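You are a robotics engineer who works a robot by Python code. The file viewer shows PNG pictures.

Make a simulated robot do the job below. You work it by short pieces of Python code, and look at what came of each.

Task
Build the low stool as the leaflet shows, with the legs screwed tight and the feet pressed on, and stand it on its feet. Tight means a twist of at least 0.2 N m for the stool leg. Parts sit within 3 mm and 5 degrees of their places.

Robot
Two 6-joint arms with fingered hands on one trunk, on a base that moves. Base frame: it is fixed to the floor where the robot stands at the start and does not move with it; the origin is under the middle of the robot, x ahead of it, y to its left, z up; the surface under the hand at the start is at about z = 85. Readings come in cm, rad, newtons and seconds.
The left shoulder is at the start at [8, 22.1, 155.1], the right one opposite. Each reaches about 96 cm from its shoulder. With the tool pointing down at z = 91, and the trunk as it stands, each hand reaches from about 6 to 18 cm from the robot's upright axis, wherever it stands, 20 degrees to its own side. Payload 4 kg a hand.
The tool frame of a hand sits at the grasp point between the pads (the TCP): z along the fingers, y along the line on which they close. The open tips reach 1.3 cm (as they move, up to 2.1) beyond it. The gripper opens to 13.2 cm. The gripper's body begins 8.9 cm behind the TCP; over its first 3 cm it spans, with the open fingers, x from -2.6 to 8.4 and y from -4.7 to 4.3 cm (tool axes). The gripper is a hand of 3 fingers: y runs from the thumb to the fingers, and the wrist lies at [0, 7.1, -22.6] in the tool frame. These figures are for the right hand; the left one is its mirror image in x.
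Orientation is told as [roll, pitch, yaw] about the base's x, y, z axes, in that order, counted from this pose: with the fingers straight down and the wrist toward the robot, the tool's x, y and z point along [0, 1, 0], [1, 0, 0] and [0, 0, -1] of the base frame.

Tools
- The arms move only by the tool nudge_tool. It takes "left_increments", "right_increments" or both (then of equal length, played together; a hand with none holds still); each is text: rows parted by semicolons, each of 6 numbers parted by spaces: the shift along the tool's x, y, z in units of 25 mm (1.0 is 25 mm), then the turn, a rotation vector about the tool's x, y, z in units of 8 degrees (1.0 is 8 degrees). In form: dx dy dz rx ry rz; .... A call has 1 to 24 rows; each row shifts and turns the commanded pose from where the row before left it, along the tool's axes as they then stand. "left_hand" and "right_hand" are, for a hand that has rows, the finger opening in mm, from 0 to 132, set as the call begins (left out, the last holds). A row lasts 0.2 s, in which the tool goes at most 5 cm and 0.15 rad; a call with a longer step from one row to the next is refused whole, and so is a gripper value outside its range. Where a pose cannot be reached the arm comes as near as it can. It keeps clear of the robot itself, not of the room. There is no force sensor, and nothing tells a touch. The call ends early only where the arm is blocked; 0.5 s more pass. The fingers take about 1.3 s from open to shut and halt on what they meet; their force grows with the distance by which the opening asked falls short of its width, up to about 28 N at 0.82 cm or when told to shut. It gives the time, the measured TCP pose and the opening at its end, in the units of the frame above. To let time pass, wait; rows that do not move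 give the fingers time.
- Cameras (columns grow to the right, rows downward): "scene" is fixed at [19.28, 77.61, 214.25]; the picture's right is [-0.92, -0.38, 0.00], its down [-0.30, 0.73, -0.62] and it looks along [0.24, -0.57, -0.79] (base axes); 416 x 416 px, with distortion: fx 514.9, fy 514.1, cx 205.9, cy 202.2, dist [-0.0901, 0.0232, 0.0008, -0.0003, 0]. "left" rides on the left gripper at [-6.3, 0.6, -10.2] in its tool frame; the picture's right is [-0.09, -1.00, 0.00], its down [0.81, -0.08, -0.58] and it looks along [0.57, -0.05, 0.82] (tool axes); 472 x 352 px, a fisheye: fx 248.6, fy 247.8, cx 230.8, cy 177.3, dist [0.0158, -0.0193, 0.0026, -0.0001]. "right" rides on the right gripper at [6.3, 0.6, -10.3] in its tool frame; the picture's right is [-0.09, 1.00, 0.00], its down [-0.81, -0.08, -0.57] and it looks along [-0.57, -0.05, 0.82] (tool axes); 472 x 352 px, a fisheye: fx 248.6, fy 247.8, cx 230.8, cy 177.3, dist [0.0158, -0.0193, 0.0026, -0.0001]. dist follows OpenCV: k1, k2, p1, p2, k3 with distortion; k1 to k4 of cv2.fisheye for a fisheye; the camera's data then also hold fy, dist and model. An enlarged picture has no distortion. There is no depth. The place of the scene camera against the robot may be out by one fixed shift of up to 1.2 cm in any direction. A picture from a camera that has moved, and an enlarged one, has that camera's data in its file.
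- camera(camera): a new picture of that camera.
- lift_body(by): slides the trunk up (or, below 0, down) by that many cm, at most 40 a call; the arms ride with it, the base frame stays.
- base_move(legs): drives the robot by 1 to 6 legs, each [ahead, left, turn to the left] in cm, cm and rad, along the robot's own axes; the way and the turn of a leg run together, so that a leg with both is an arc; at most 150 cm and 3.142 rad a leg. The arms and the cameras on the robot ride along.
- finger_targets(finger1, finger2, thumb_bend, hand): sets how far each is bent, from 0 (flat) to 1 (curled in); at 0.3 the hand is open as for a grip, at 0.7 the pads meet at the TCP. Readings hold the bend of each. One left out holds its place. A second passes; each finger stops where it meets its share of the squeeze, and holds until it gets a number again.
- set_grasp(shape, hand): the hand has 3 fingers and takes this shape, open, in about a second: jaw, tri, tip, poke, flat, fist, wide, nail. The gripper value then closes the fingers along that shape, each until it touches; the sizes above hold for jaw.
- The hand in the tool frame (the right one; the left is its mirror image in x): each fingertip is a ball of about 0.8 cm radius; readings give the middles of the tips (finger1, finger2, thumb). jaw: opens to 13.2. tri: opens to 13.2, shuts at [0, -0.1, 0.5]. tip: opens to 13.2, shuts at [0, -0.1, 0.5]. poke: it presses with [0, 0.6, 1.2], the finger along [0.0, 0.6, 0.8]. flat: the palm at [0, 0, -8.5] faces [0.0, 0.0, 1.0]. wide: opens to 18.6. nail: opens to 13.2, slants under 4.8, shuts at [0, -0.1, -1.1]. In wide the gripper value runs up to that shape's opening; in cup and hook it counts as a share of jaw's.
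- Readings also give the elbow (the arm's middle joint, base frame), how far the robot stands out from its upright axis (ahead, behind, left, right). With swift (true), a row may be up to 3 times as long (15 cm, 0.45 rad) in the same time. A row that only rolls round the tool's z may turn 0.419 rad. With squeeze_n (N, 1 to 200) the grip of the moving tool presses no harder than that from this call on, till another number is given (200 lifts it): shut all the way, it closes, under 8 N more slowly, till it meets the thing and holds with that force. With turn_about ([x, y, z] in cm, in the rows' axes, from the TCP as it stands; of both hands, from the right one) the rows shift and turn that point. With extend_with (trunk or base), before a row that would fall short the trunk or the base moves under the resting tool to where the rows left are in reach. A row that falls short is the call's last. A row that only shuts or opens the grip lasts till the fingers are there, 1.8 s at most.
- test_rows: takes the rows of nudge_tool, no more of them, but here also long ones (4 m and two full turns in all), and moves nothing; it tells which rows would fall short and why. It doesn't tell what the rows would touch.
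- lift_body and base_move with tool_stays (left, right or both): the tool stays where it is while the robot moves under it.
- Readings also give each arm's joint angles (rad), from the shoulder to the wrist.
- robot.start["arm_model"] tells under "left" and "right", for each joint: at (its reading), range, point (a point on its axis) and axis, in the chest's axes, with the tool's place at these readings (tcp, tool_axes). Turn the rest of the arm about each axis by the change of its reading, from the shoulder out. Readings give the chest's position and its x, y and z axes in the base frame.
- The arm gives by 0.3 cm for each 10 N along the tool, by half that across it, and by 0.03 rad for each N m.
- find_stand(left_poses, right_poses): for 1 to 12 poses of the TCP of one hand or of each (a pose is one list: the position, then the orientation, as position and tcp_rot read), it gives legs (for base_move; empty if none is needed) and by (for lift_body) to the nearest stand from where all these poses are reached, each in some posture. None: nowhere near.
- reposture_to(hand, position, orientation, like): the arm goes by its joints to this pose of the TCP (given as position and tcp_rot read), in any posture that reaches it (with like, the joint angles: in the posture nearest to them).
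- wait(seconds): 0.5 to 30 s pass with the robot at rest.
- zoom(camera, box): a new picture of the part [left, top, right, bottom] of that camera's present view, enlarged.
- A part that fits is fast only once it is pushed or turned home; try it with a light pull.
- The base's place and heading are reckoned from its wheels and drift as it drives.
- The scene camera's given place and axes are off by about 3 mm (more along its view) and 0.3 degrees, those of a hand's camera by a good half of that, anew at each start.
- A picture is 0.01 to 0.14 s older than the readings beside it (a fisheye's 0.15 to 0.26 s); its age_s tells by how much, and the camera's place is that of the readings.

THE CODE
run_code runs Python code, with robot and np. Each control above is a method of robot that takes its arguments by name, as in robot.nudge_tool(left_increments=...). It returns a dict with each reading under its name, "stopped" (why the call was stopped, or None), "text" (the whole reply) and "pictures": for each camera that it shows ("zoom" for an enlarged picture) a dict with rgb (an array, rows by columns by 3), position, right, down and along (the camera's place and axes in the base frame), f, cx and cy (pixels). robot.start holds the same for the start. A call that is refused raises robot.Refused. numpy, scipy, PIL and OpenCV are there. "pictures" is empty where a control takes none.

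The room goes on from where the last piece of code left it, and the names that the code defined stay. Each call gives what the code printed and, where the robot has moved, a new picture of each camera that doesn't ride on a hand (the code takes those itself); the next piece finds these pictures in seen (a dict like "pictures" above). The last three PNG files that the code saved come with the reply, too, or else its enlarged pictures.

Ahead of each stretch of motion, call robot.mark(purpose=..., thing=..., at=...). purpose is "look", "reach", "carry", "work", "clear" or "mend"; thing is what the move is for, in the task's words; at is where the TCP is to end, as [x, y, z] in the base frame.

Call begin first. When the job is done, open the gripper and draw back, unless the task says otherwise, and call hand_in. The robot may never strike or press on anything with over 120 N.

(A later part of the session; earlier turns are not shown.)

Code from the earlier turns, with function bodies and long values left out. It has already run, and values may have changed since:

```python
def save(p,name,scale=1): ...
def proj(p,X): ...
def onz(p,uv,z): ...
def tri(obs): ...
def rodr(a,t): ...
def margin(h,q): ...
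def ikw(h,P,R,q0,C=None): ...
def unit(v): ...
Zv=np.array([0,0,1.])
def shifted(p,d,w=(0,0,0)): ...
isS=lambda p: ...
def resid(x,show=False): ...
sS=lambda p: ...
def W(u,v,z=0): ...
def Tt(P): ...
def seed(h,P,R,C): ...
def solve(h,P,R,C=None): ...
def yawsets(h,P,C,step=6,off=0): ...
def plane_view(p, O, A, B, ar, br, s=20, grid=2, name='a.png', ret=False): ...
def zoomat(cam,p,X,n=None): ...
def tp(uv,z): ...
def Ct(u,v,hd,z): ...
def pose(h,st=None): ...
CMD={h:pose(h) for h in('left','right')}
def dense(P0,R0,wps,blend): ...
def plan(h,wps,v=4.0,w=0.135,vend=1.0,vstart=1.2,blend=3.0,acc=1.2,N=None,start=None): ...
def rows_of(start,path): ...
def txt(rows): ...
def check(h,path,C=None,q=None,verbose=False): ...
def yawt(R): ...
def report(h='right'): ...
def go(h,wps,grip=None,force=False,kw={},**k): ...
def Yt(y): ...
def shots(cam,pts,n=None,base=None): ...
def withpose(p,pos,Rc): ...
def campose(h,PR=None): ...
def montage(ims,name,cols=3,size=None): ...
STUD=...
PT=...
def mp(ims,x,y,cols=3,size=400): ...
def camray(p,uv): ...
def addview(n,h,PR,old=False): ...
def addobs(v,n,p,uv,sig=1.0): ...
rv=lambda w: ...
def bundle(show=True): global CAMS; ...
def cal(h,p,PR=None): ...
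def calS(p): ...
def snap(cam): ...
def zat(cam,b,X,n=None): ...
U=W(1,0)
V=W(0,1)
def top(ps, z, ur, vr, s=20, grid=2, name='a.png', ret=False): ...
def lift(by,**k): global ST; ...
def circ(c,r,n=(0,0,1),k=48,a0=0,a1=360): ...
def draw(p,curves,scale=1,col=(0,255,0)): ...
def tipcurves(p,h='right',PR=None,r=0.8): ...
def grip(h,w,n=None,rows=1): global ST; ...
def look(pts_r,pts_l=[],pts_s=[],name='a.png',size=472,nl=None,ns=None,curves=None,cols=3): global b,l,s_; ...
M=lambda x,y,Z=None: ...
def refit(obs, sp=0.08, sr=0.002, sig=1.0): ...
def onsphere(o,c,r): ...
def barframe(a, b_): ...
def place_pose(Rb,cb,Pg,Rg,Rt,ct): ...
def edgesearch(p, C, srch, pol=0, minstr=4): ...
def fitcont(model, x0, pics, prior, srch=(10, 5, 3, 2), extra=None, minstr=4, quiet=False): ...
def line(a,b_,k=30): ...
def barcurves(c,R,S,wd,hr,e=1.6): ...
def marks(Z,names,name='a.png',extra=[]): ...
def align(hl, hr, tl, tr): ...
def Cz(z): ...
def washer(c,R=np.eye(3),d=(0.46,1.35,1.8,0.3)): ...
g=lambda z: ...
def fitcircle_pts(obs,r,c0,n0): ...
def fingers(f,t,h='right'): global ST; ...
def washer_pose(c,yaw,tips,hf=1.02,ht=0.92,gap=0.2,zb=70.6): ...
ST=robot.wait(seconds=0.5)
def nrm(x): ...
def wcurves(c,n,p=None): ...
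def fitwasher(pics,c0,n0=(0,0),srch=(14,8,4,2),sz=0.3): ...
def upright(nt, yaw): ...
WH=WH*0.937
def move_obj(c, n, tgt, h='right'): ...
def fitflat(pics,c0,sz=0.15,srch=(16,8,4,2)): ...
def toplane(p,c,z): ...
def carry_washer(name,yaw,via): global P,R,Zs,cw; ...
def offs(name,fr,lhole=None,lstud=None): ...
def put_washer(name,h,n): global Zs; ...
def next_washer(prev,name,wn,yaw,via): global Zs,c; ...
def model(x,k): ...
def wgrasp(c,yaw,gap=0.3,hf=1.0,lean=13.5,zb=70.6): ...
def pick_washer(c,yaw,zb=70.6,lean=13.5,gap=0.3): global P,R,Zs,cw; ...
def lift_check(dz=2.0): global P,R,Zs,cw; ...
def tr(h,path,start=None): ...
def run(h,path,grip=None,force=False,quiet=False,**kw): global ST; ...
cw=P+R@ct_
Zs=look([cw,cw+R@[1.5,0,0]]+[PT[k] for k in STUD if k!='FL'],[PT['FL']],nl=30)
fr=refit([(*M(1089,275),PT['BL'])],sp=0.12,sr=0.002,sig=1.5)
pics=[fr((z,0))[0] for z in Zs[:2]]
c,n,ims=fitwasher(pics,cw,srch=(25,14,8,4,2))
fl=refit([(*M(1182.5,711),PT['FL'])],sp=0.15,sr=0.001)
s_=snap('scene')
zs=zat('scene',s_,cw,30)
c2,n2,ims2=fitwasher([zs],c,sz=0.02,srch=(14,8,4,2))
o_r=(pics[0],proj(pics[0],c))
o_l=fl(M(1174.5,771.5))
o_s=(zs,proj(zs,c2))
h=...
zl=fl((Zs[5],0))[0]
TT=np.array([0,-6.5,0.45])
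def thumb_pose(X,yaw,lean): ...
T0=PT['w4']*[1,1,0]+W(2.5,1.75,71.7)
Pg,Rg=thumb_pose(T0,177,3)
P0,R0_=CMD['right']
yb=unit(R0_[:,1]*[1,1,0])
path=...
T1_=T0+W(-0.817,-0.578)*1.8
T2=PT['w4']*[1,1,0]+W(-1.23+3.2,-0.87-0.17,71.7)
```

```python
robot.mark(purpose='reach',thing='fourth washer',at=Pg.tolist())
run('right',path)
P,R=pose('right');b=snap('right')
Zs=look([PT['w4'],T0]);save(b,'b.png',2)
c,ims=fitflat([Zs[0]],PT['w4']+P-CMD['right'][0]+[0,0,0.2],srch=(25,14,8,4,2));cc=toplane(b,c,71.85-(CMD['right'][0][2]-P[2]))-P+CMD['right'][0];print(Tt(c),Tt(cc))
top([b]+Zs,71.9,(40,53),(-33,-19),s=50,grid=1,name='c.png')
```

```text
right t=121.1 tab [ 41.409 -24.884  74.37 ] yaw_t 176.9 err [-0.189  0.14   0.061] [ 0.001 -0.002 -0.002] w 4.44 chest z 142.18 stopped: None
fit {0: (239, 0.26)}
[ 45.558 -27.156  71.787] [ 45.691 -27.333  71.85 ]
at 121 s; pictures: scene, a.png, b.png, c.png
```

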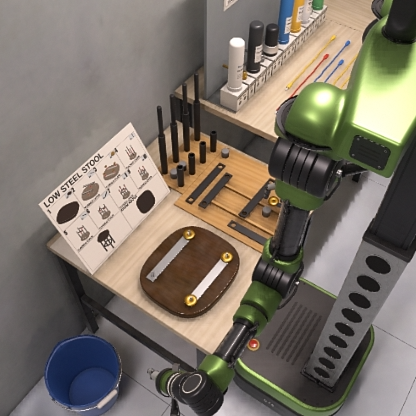

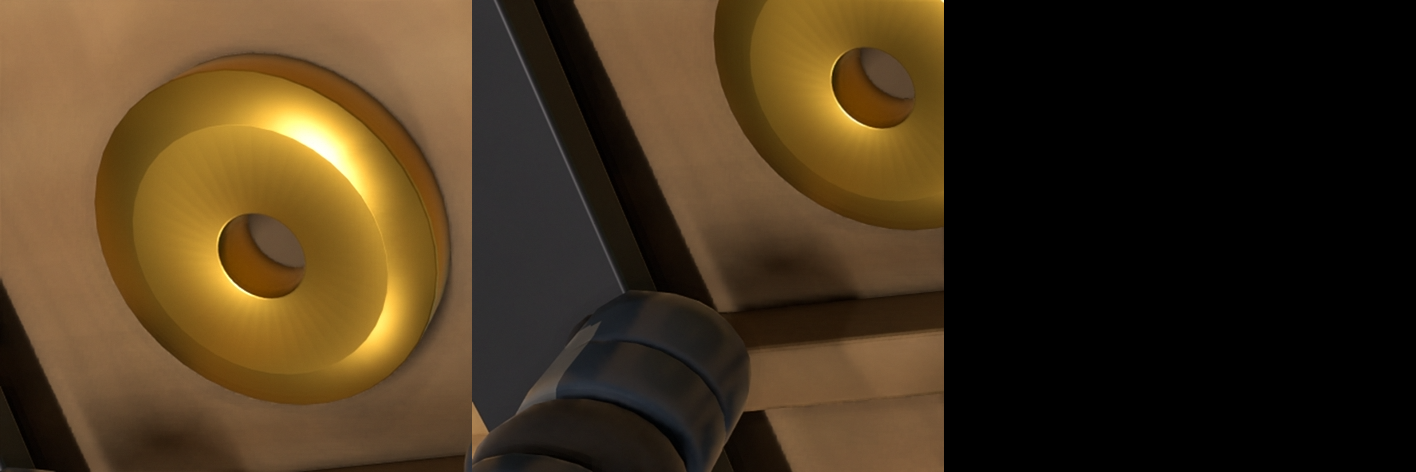

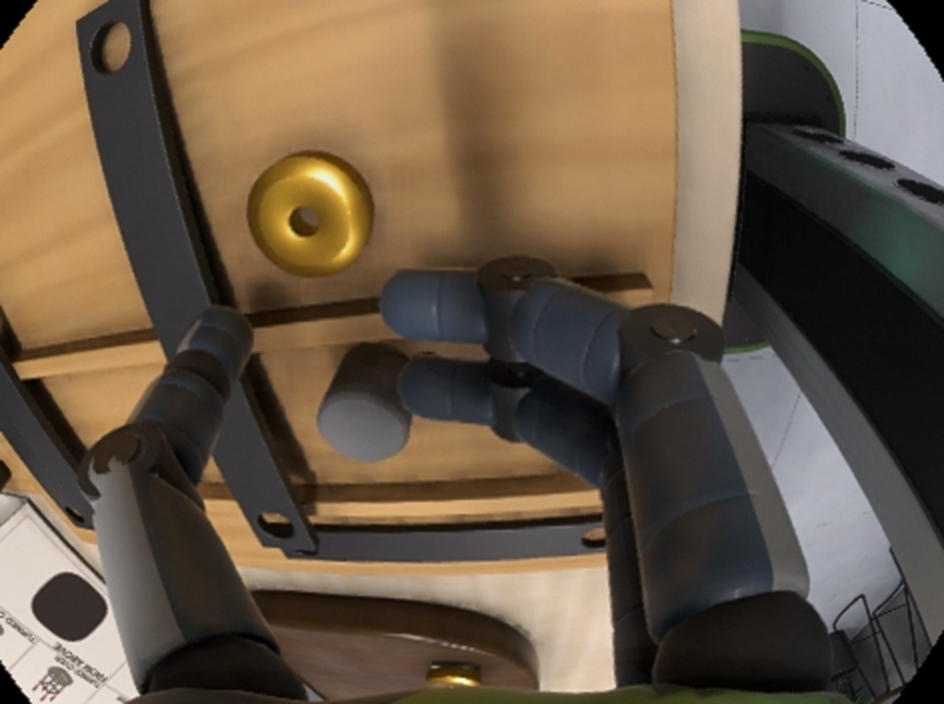

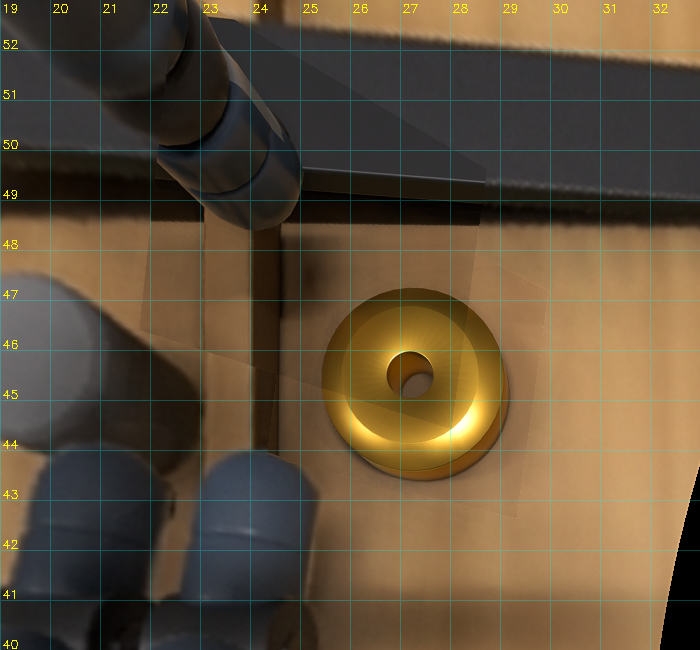

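```python
T0=T0+W(0.1,-0.05);dpush=unit((cc-T0)*[1,1,0]);T1_=T0+dpush*1.9
cn=T1_+dpush*2.72;print(Tt(T1_),Tt(cn))
T2=cn-Yt(177)[:,1]*3.3;Tm=cn+unit(unit(T1_-cn)+unit(T2-cn))*3.25
robot.mark(purpose='work',thing='fourth washer',at=thumb_pose(T2,177,3)[0].tolist())
go('right',[thumb_pose(T0+[0,0,1],177,3),thumb_pose(T0,177,3),thumb_pose(T1_,177,3),thumb_pose(Tm+[0,0,0.2],177,3),thumb_pose(T2+[0,0,0.3],177,3)],v=0.9,vend=0.6,acc=0.4,blend=0.2)
P,R=pose('right');print(ST['right_fingertips'])
Zs=look([cn]);save(b,'b.png',2)
c,ims=fitflat([Zs[0]],cn*[1,1,0]+[0,0,71.85]+P-CMD['right'][0],srch=(25,14,8,4,2));print(Tt(c));montage(ims,'a.png',size=472,cols=1)
```

```text
[ 46.693 -26.568  71.7  ] [ 44.531 -28.218  71.7  ]
right t=123.1 tab [ 41.356 -27.86   72.06 ] yaw_t 177.0 err [ 0.036  0.19  -0.049] [ 0.001 -0.002  0.   ] w 4.4 chest z 142.18 stopped: None
[[1.32, -0.82, -0.93], [-1.17, -0.81, -0.77], [-0.03, -6.47, 0.4]]
fit {0: (217, 0.25)}
[ 44.75  -28.125  71.786]
at 123 s; pictures: scene, b.png, a.png
```

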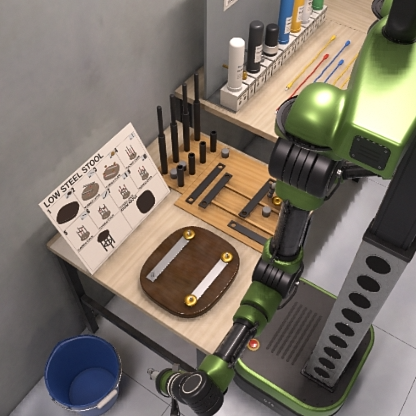

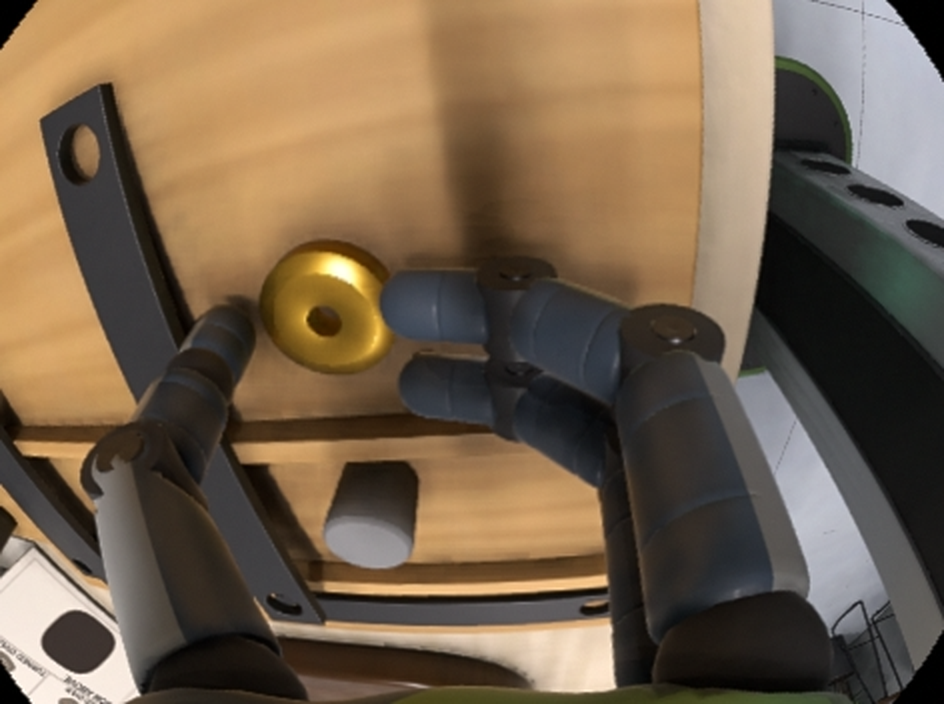

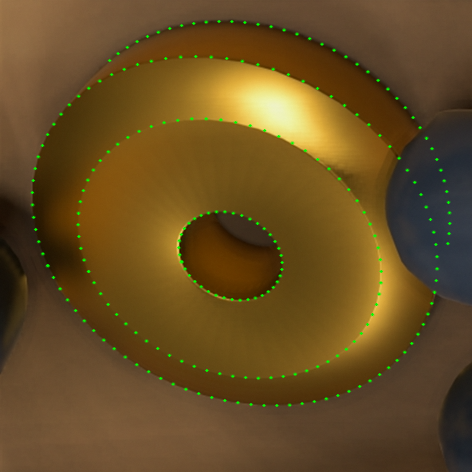

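```python
cc=toplane(b,c,71.85-(CMD['right'][0][2]-P[2]))-P+CMD['right'][0]
Pg,Rg=wgrasp(cc,177,zb=70.6,lean=13.5,gap=0.3)
robot.mark(purpose='reach',thing='fourth washer',at=Pg.tolist())
go('right',[(Pg+[0,0,0.3],Rg),(Pg,Rg)],v=1.0,w=0.06,vend=0.4,acc=0.4,blend=0.3,kw=dict(squeeze_n=16))
print(ST['right_fingertips'])
fingers(None,0.45)
if ST['right_width']<3.85:
    robot.mark(purpose='carry',thing='fourth washer',at=[*PT['BL'][:2],73.6])
    ct_,nt_=lift_check()
```

```text
right t=124.4 tab [ 41.483 -28.12   70.63 ] yaw_t 176.9 err [-0.032  0.036  0.021] [-0.    -0.002 -0.002] w 4.4 chest z 142.19 stopped: None
[[1.32, -0.82, -0.93], [-1.17, -0.81, -0.77], [-0.03, -6.47, 0.4]]
[[1.13, -0.65, -0.66], [-1.12, -0.64, -0.7], [0.04, -5.22, 0.4]] [0.79, 0.79, 0.44] 3.37 None
right t=126.9 tab [ 41.412 -28.124  72.53 ] yaw_t 176.9 err [-0.103  0.031 -0.079] [-0.    -0.    -0.002] w 3.3 chest z 142.18 stopped: None
[[1.13, -0.65, -0.66], [-1.21, -0.52, -0.74], [0.04, -5.22, 0.4]]
fit {0: (171, 0.28), 1: (128, 0.28)}
washer [ 43.969 -28.173  73.561] [-0.035 -0.023  0.999] [-0.09  -2.726 -0.405] [ 0.025 -0.2   -0.979]
at 127 s; pictures: scene, a.png
```

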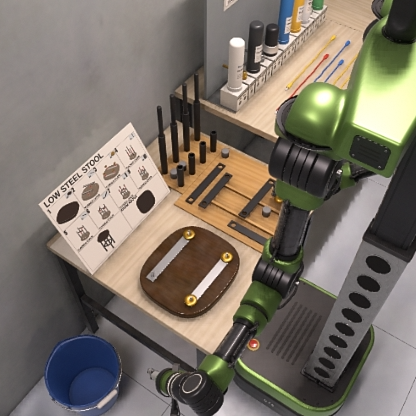

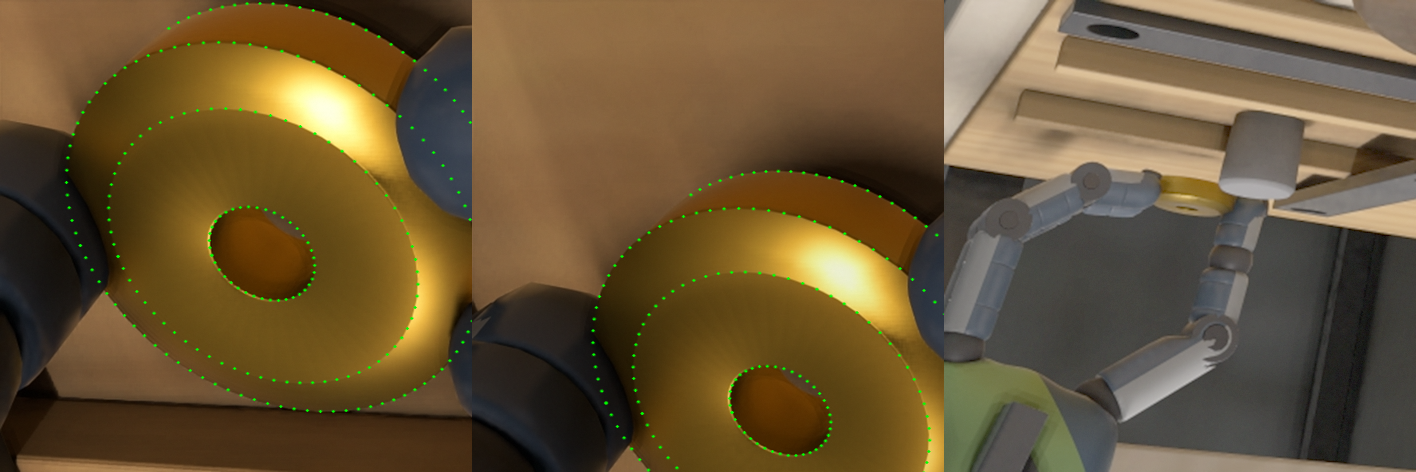

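```python
Rp=upright(nt_,211);Pp=PT['BL']+[0,0,WH+0.6]-Rp@ct_
P0,R0_=CMD['right']
path=plan('right',[(P0+W(1,0.5,6.5),R0_),(Pp+[0,0,2.8],Rp),(Pp,Rp)],v=4,vstart=0.8,vend=0.6,acc=0.8,blend=3)
print(len(path),check('right',path+[(Pp-[0,0,3],Rp)]),tr('right',path+[(Pp-[0,0,3],Rp)]))
run('right',path)
P,R=pose('right');cw=P+R@ct_
Zs=look([cw,cw+R@[1.5,0,0],PT['FL']],[PT['BL'],PT['FL']],[cw],nl=30,ns=30)
```

```text
19 (0.382, 0.26, array([-1.061,  0.583,  0.   ,  0.517, -1.013, -0.491, -1.861])) (True, 'every row is in reach')
right t=131.9 tab [59.489 20.445 76.47 ] yaw_t -149.1 err [-0.096  0.159  0.021] [ 0.005  0.001 -0.003] w 3.32 chest z 142.1 stopped: None
at 132 s; pictures: scene, a.png
```

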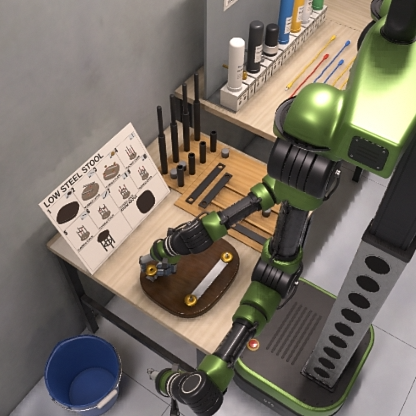

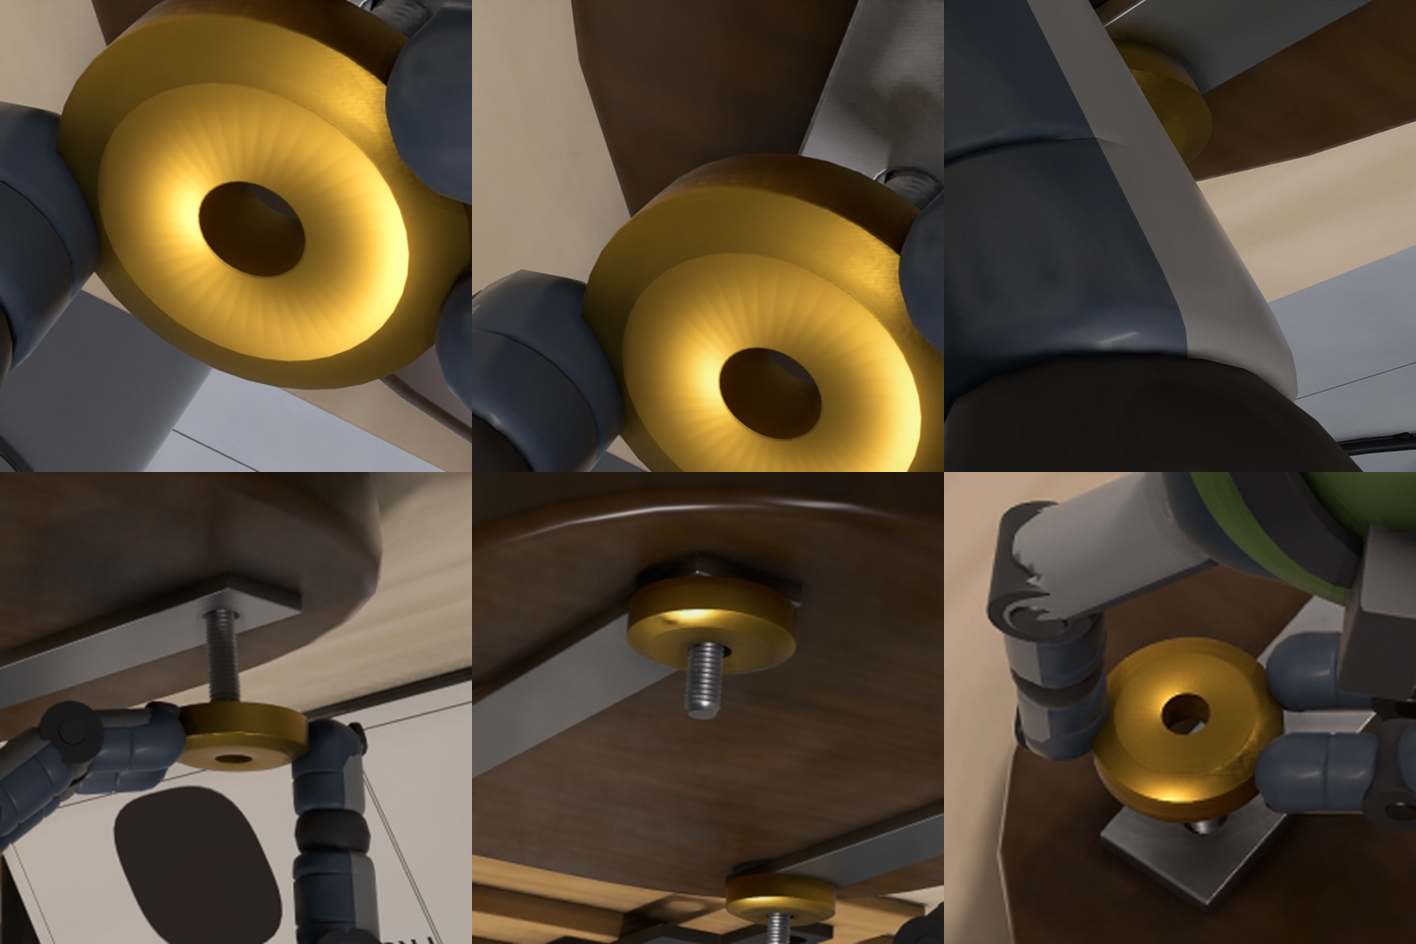

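```python
pics=Zs[:2]
c,n,ims=fitwasher(pics,cw,srch=(25,14,8,4,2));print('by size',Tt(c-PT['BL']),Tt(n))
fl=refit([(*M(702.5,713),PT['FL']),(*M(222.5,613),PT['BL']-[0,0,2.5])],sp=0.15,sr=0.002)
o_r=(pics[0],proj(pics[0],c));o_l=fl(M(233,758.5));o_s=M(1185.5,714)
for oo in ([o_r,o_l],[o_s,o_l],[o_r,o_s],[o_r,o_l,o_s]): h,e=tri(oo);print(Tt(h-PT['BL']),e)
if np.linalg.norm((h-PT['BL'])[:2])<0.5 and max(e)<0.12: put_washer('BL',h,n)
```

```text
fit {0: (178, 0.24), 1: (144, 0.24)}
by size [-0.081  0.126  1.54 ] [-0.003 -0.022  1.   ]
refit [ 0.061 -0.016 -0.129  0.    -0.002 -0.001] res [ 0.4 -0.8 -0.4  0.9]
[-0.088  0.177  1.451] [0.03, 0.03]
[-0.117  0.151  1.435] [0.02, 0.02]
[-0.108  0.161  1.481] [0.04, 0.04]
[-0.105  0.165  1.454] [0.04, 0.02, 0.04]
right t=133.3 tab [59.567 20.176 73.74 ] yaw_t -148.7 err [-0.121  0.072  0.047] [ 0.001  0.002 -0.001] w 3.34 chest z 142.1 stopped: None
[[1.11, -0.58, -0.71], [-1.31, -0.49, -0.66], [-0.01, -5.18, 0.48]]
at 133 s; pictures: scene, a.png
```

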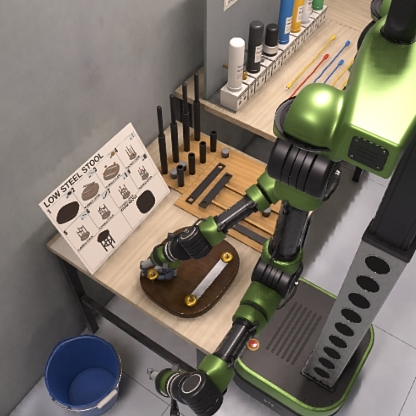

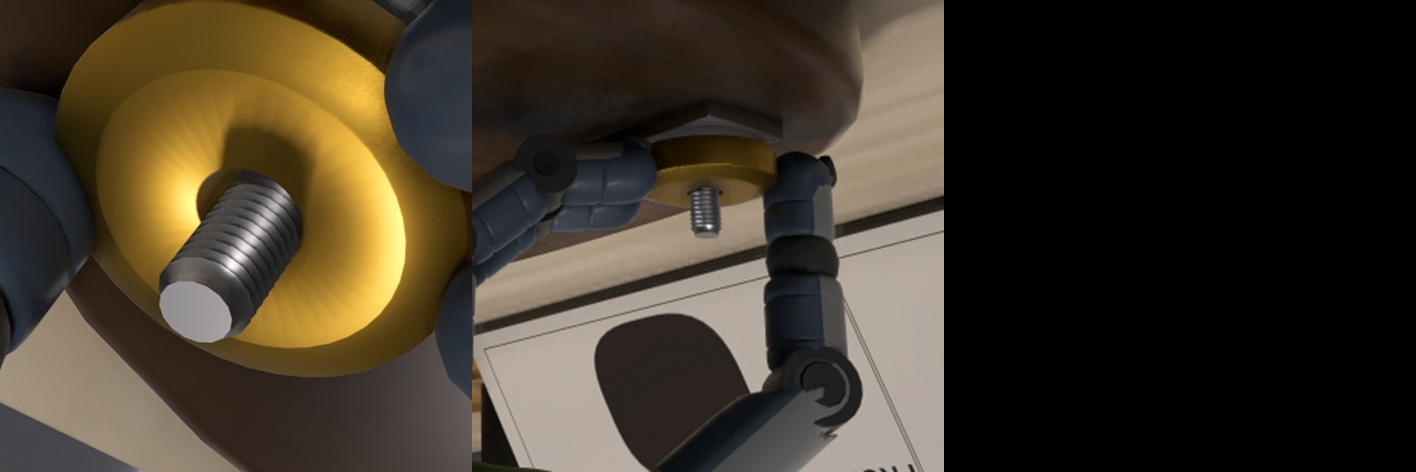

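```python
robot.mark(purpose='clear',thing='fourth washer',at=(CMD['right'][0]+[0,0,6]).tolist())
fingers(None,0.365)
P0,R0_=CMD['right'];yb=unit(R0_[:,1]*[1,1,0])
go('right',[(P0+yb*0.3+[0,0,1],R0_),(P0+yb*0.3+[0,0,6],R0_)],v=3,vend=2.5,blend=0.5)
ST=robot.set_grasp(shape='jaw',hand='right')
LY=np.array([0,0.33,0])
Rg=Yt(170);Pl=PT['l1']-Rg@LY
robot.mark(purpose='reach',thing='first leg',at=(Pl+[0,0,-6.5]).tolist())
path=plan('right',[(W(66,6,101),Yt(190)),(Pl+W(-5,4,6),Rg),(Pl+[0,0,5],Rg),(Pl+[0,0,2.5],Rg)],v=4.5,vstart=2.5,vend=0.8,blend=6)
print(len(path),check('right',path+[(Pl-[0,0,6.5],Rg)]))
run('right',path,grip=40,squeeze_n=200)
print(ST['right_fingertips'])
Zs=look([PT['l1'],PT['l1']-[0,0,13],PT['l1']-[0,0,30]],[PT['l1']-[0,0,13]],[PT['l1'],PT['l1']-[0,0,30]],nl=40,ns=40);save(b,'b.png',2)
for nme in STUD: print(nme,[yawsets('right',np.r_[PT[nme][:2],100],Cz(zc),step=4,off=-12) for zc in (142.1,147,152,158.3)])
```

```text
[[1.22, -0.52, -0.54], [-1.15, -0.52, -0.83], [-0.02, -6.62, 0.45]] [0.78, 0.79, 0.35] 4.71 None
right t=135.4 tab [59.359 20.049 79.85 ] yaw_t -148.8 err [-0.073  0.102  0.157] [ 0.001  0.002 -0.002] w 4.67 chest z 142.1 stopped: None
15 (0.24, 0.21, array([-0.269,  0.576,  0.   ,  1.276, -0.294, -1.218, -2.689]))
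right t=139.8 tab [ 86.079 -16.678 105.23 ] yaw_t 170.3 err [-0.037  0.073  0.098] [0.001 0.003 0.004] w 3.91 chest z 142.23 stopped: None
[[1.16, 2.78, 0.46], [-1.25, 2.77, 0.61], [-0.04, -2.91, 0.41]]
FL [[[-180, -124], [-104, -20], [152, 176]], [[-180, -124], [-104, -8], [140, 176]], [[-180, -124], [-104, 8], [124, 176]], [[-180, -120], [-104, 16], [116, 176]]]
BL [[[-180, -136], [-116, 0], [108, 176]], [[-180, -136], [-116, -16], [124, 176]], [[-180, -136], [-116, -32], [140, 176]], [[-180, -132], [-120, -60], [168, 176]]]
BR [[[-180, -148], [-128, -56], [140, 176]], [[-180, -148], [-128, -44], [128, 176]], [[-180, -148], [-128, -36], [120, 176]], [[-180, -148], [-128, -16], [100, 176]]]
FR [[[-180, -136], [-112, -48], [164, 176]], [[-180, -132], [-112, -40], [152, 176]], [[-180, -132], [-112, -28], [144, 176]], [[-180, -132], [-116, -16], [128, 176]]]
at 140 s; pictures: scene, a.png, b.png
```

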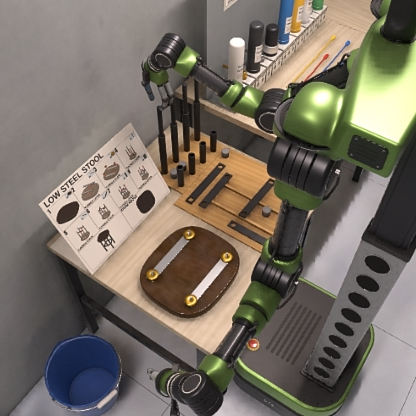

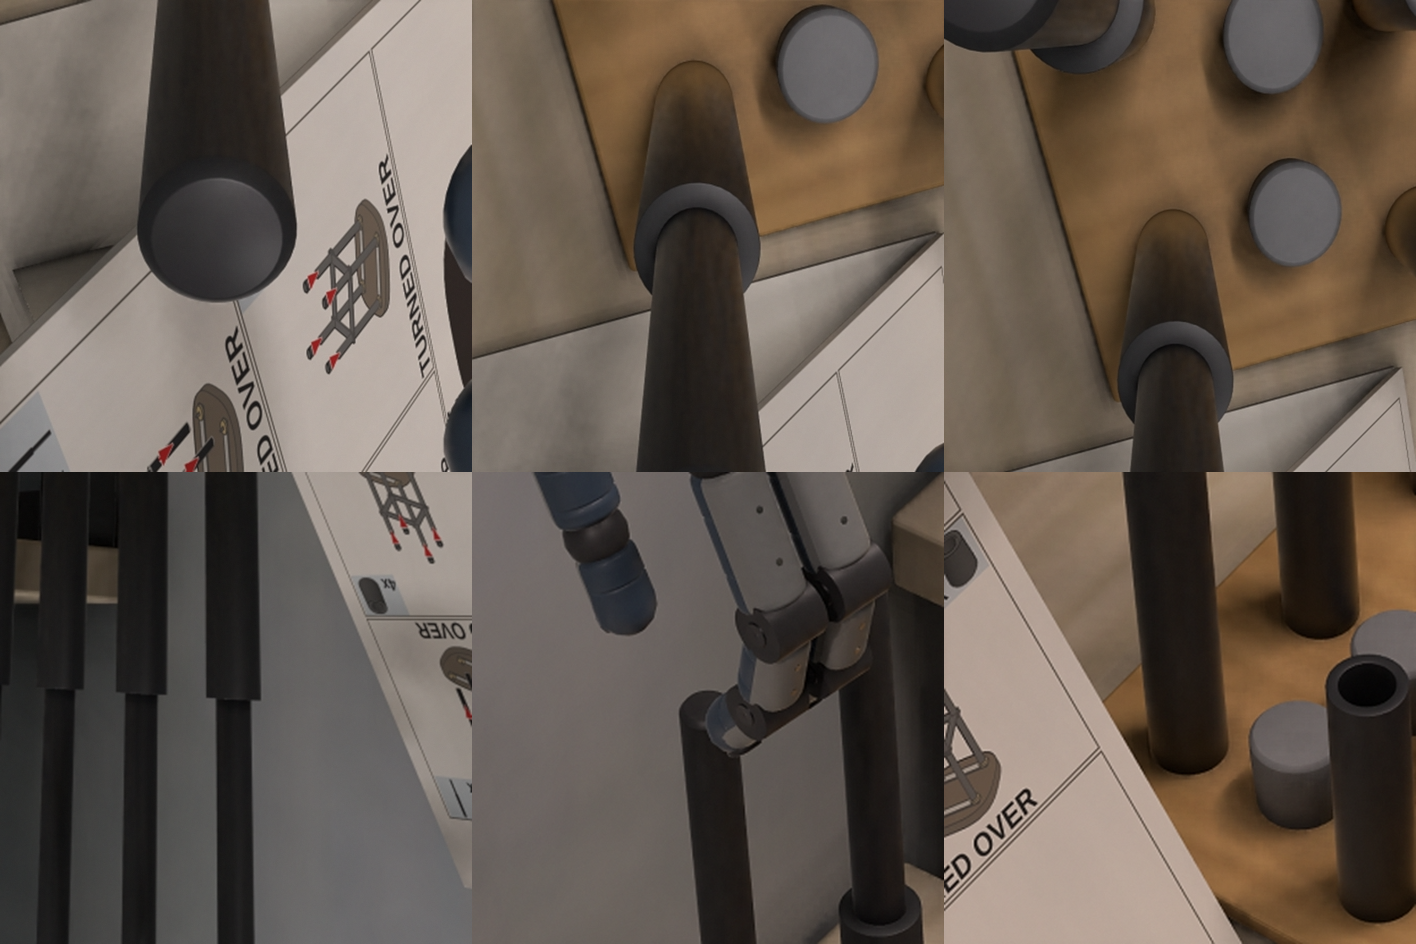

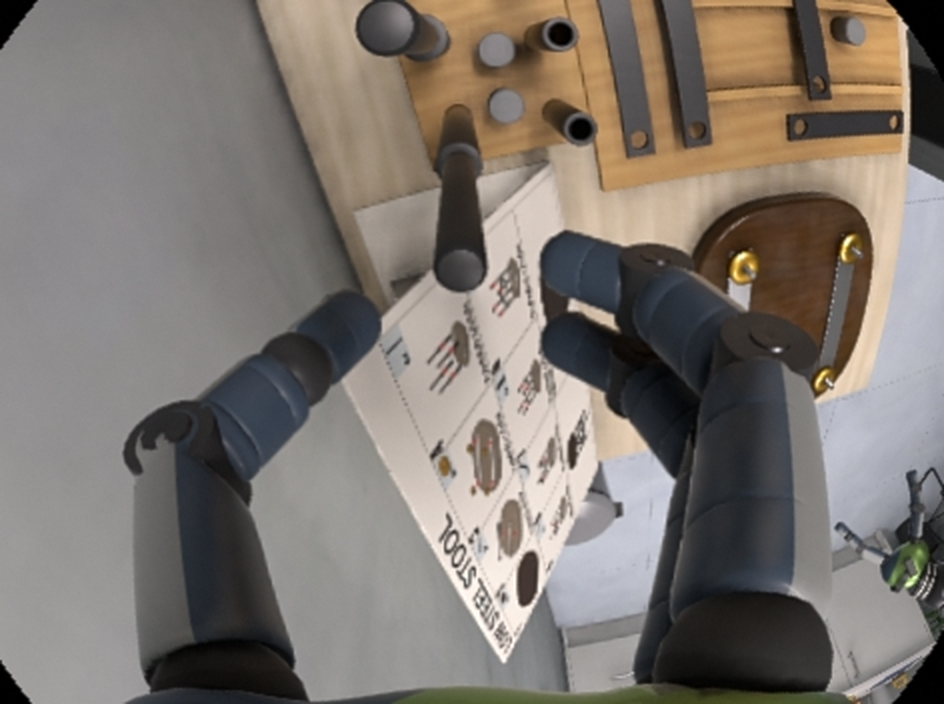

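```python
def silh(p,A,B,r,k=30):
    a=unit(B-A);out=[];v=p['position']-A;v=v-a*(v@a);dd=np.linalg.norm(v);v/=dd;w=np.cross(a,v);cs=r/dd;sn=np.sqrt(1-cs*cs)
    return [line(A+r*(v*cs+s*w*sn),B+r*(v*cs+s*w*sn),k) for s in(1,-1)]
def arc(p,c,r,a,half=75,k=24,far=False):
    v=p['position']-c;v=unit(v-a*(v@a))*(-1 if far else 1);w=np.cross(a,v);t=np.radians(np.linspace(-half,half,k))
    return c+r*(np.outer(np.cos(t),v)+np.outer(np.sin(t),w))
LD=np.array([1.2,0.75,19.2,32.0,0.62])
def legcurves(p,B,a,d=None,top=True,zmax=None):
    r1,r2,L1_,L2_,rt=LD if d is None else d
    cs=silh(p,B+a*0.4,B+a*(L1_-0.3),r1,70)+silh(p,B+a*(L1_+1.2),B+a*(zmax or L2_-0.5),r2,50)+[arc(p,B,r1-0.03,a,70),arc(p,B+a*L1_,r1-0.03,a,110,36)]
    if top: cs.append(circ(B+a*L2_,rt,a,40))
    return cs
pics=[Zs[0],Zs[1],Zs[2],Zs[3],Zs[4],Zs[5]]
ttop,e=tri([M(217,239),M(702,706)]);print(Tt(ttop),e,Tt(onz(*M(217,239),102.65)))
B0=onz(*M(217,239),102.65)-[0,0,32.05]
def model(x,k):
    sh=x[8:11] if k==3 else x[11:14] if k>3 else 0
    return legcurves(pics[k],B0+x[:3]+sh,Zv,x[3:8])
x=fitcont(model,[0,0,0,*LD,0,0,0,0,0,0],pics,np.array([.2,.2,.15,.05,.05,.3,.3,.05]+[.1]*6),srch=(12,8,4,2),minstr=3);print(x,Tt(B0+x[:3]))
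montage([draw(dict(p,rgb=g(p)),model(x,k),472/p['rgb'].shape[0]) for k,p in enumerate(pics)],'a.png',size=472)
```

```text
[ 85.955 -16.739 102.593] [0.02, 0.02] [ 85.929 -16.777 102.65 ]
fit {0: (96, 0.74), 1: (288, 0.71), 2: (244, 0.71), 3: (175, 0.23), 4: (98, 0.26), 5: (113, 0.22)}
[ 0.007 -0.04   0.095  1.236  0.789 19.093 32.08   0.657  0.014 -0.    -0.015 -0.037 -0.007 -0.209] [ 85.944 -16.815  70.695]
at 140 s; pictures: a.png
```

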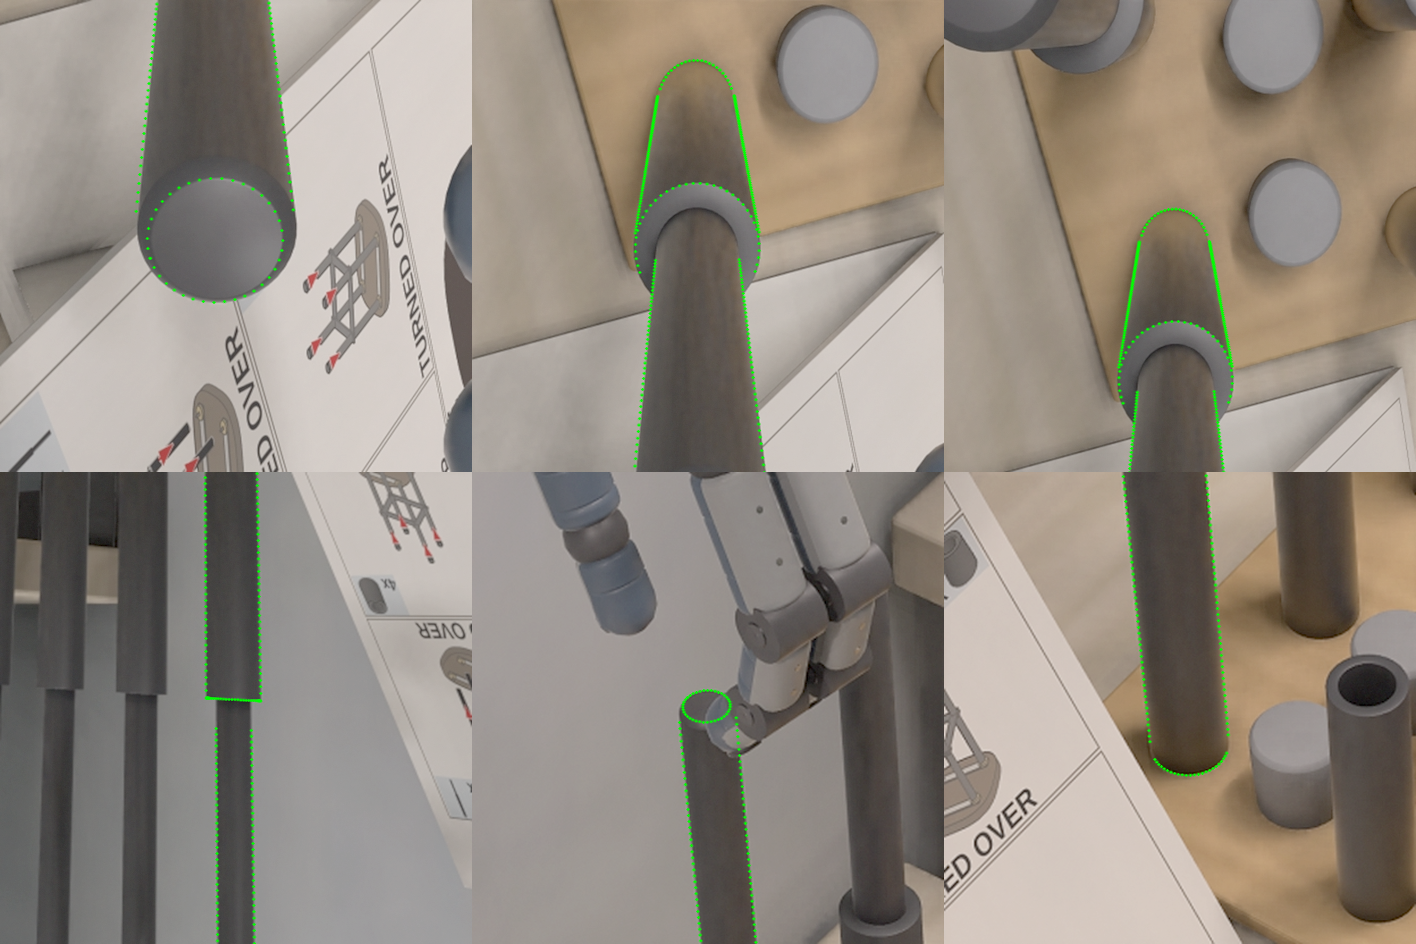

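```python
LD=np.array([1.24,0.79,19.1,32.0,0.65])
P,R=pose('right');P0,R0_=CMD['right']
ltop=onz(*M(217,239),102.65-(P0[2]-P[2]))-P+P0
Pg=ltop-R0_@LY;Pg[2]=96.15
go('right',[(Pg+[0,0,7],R0_),(Pg,R0_)],v=2.5,vend=0.8,blend=1)
grip('right',0,200)
robot.mark(purpose='carry',thing='first leg',at=[*PT['BL'][:2],100.5])
go('right',[(Pg+[0,0,12.5],R0_)],v=2.5,vstart=0.5,vend=1.0,acc=0.6)
print(ST['right_fingertips'])
P,R=pose('right');Bp=P+R@[0,0.33,25.5]
Zs=look([Bp+[0,0,24],Bp+[0,0,12]],[Bp+[0,0,2],Bp+[0,0,12]],[Bp,Bp+[0,0,15]],nl=40,ns=40)
def fitleg(pics,B0,a0=None,srch=(20,10,5,3,2),sz=0.3,shift=None,zmax=23.5):
    a0=Zv if a0 is None else a0
    ax=lambda x:unit(a0+x[3]*U+x[4]*V)
    def model(x,k): return legcurves(pics[k],B0+x[:3],ax(x),top=False,zmax=zmax)
    x=fitcont(model,[0,0,0,0,0],pics,np.array([.4,.4,sz,.02,.02]),srch=srch,minstr=3)
    return B0+x[:3],ax(x),[draw(dict(p,rgb=g(p)),model(x,k),472/p['rgb'].shape[0]) for k,p in enumerate(pics)]
B,a,ims=fitleg(Zs,Bp);print(Tt(B),Tt(a),R.T@(B-P),R.T@a);montage(ims,'a.png',size=472)
```

```text
right t=141.2 tab [ 86.129 -16.963  96.26 ] yaw_t 170.3 err [-0.151 -0.011  0.11 ] [0.001 0.003 0.004] w 3.91 chest z 142.23 stopped: None
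right t=143.7 tab [ 86.144 -16.94   96.26 ] yaw_t 170.3 err [-0.136  0.012  0.11 ] [0.001 0.005 0.004] w 0.53 chest z 142.22 stopped: None
[[1.18, 1.07, 0.58], [-1.23, 0.96, 0.52], [-0.02, -0.85, 0.3]] [0.68, 0.7, 0.69]
right t=146.4 tab [ 86.119 -16.966 108.76 ] yaw_t 170.3 err [-0.161 -0.013  0.11 ] [0.001 0.003 0.004] w 0.53 chest z 142.16 stopped: None
[[1.18, 1.07, 0.58], [-1.23, 0.96, 0.52], [-0.02, -0.85, 0.3]]
fit {0: (78, 0.24), 1: (202, 0.28), 2: (107, 0.61), 3: (153, 0.69), 4: (27, 0.88), 5: (142, 0.75)}
[ 87.157 -16.971  83.566] [-0.063 -0.001  0.998] [-0.17  -1.1   25.191] [ 0.012  0.065 -0.998]
at 146 s; pictures: scene, a.png
```

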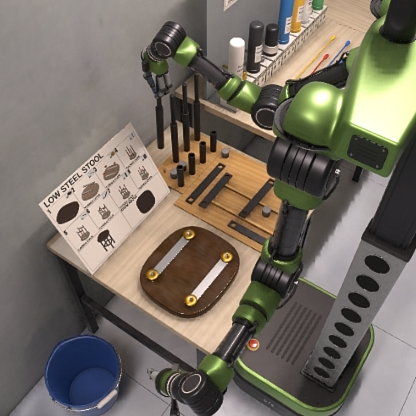

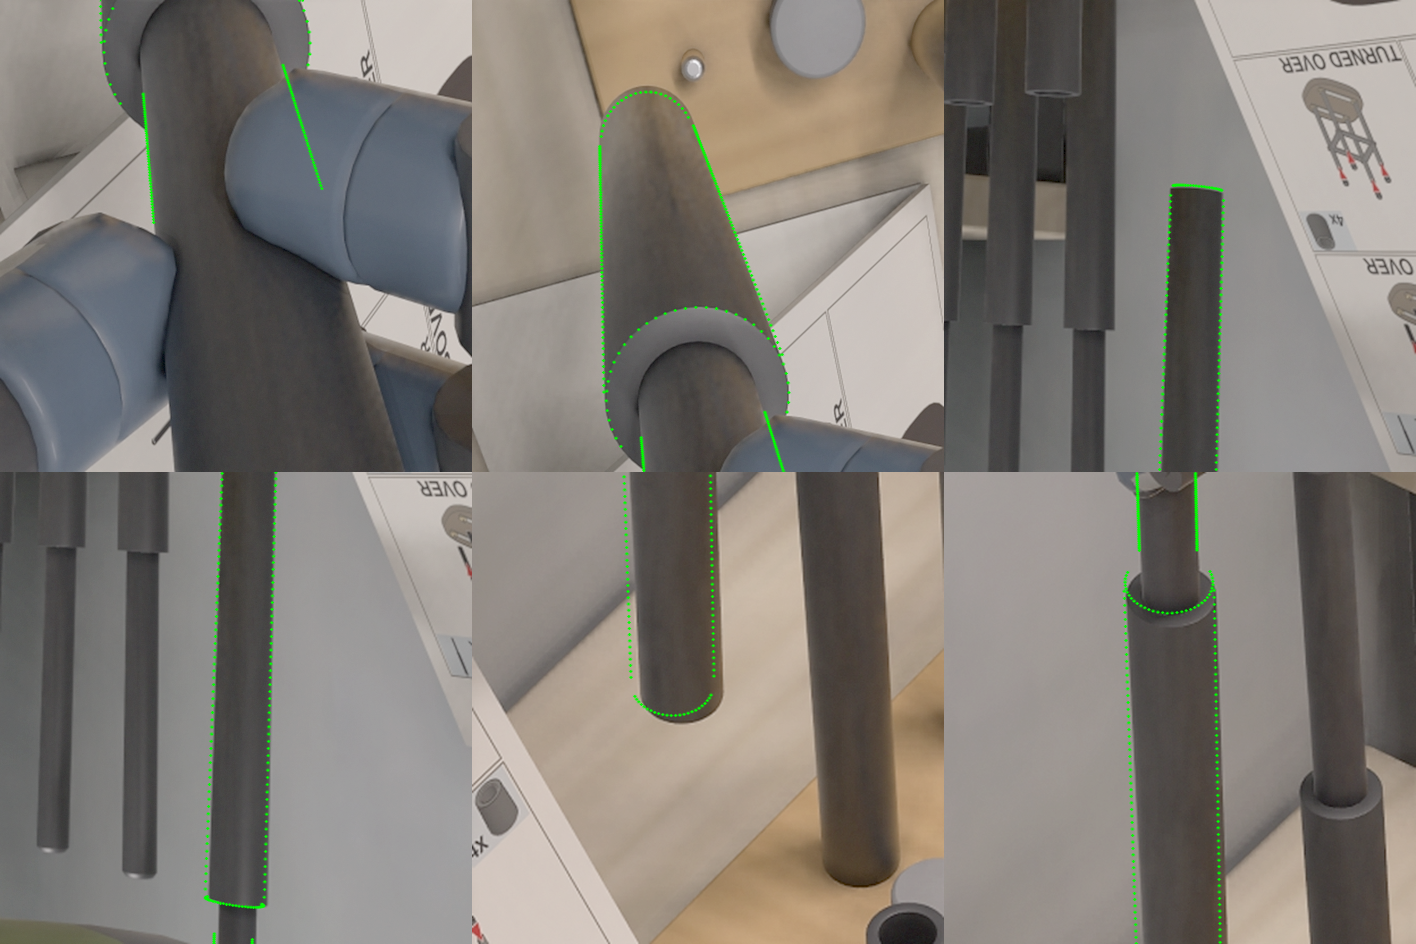

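```python
Bt,at=R.T@(B-P),R.T@a
def legpose(X,yaw,Bt_=None,at_=None):
    Bt_=Bt if Bt_ is None else Bt_;at_=at if at_ is None else at_
    R=upright(at_,yaw);return np.array(X)-R@Bt_,R
def yawspan(X,y0,C=None,m=0.04,f=legpose):
    out=[]
    for s in(-1,1):
        y=y0;q,mm=solve('right',*f(X,y),C)
        while abs(y-y0)<330:
            q2,e=ikw('right',*f(X,y+2*s),q,C)
            if e>1e-3 or margin('right',q2)<m or q2[3]<0.3:break
            q=q2;y+=2*s
        out.append(y)
    return out
for z in(76.4,75.5,74.3):print([yawspan(np.r_[PT['BL'][:2],z],180,Cz(zc)) for zc in (139,142.1,145)])
Pp,Rp=legpose(PT['BL']+[0,0,0.6],218)
P0,R0_=CMD['right']
path=plan('right',[(W(73,-12,108.5),upright(at,180)),(Pp+W(1,-5,4),Rp),(Pp+[0,0,2],Rp),(Pp,Rp)],v=3.2,w=0.1,vstart=0.6,vend=0.5,acc=0.5,blend=5)
print(len(path),check('right',path),tr('right',path))
run('right',path)
P,R=pose('right');Bp=P+R@Bt
Zs=look([Bp+[0,0,8]],[Bp,Bp+[0,0,12]],[Bp,Bp+[0,0,15]],nl=40,ns=40)
```

```text
[[130, 222], [122, 224], [104, 224]]
[[128, 222], [118, 224], [98, 224]]
[[124, 224], [112, 224], [106, 224]]
21 (0.076, 0.08, array([-0.978,  0.691,  0.   ,  1.252, -0.195, -1.34 , -2.849])) (True, 'every row is in reach')
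right t=151.1 tab [ 61.983  22.131 101.68 ] yaw_t -142.1 err [-0.113 -0.023  0.054] [-0.003  0.    -0.001] w 0.53 chest z 142.13 stopped: None
at 151 s; pictures: scene, a.png
```

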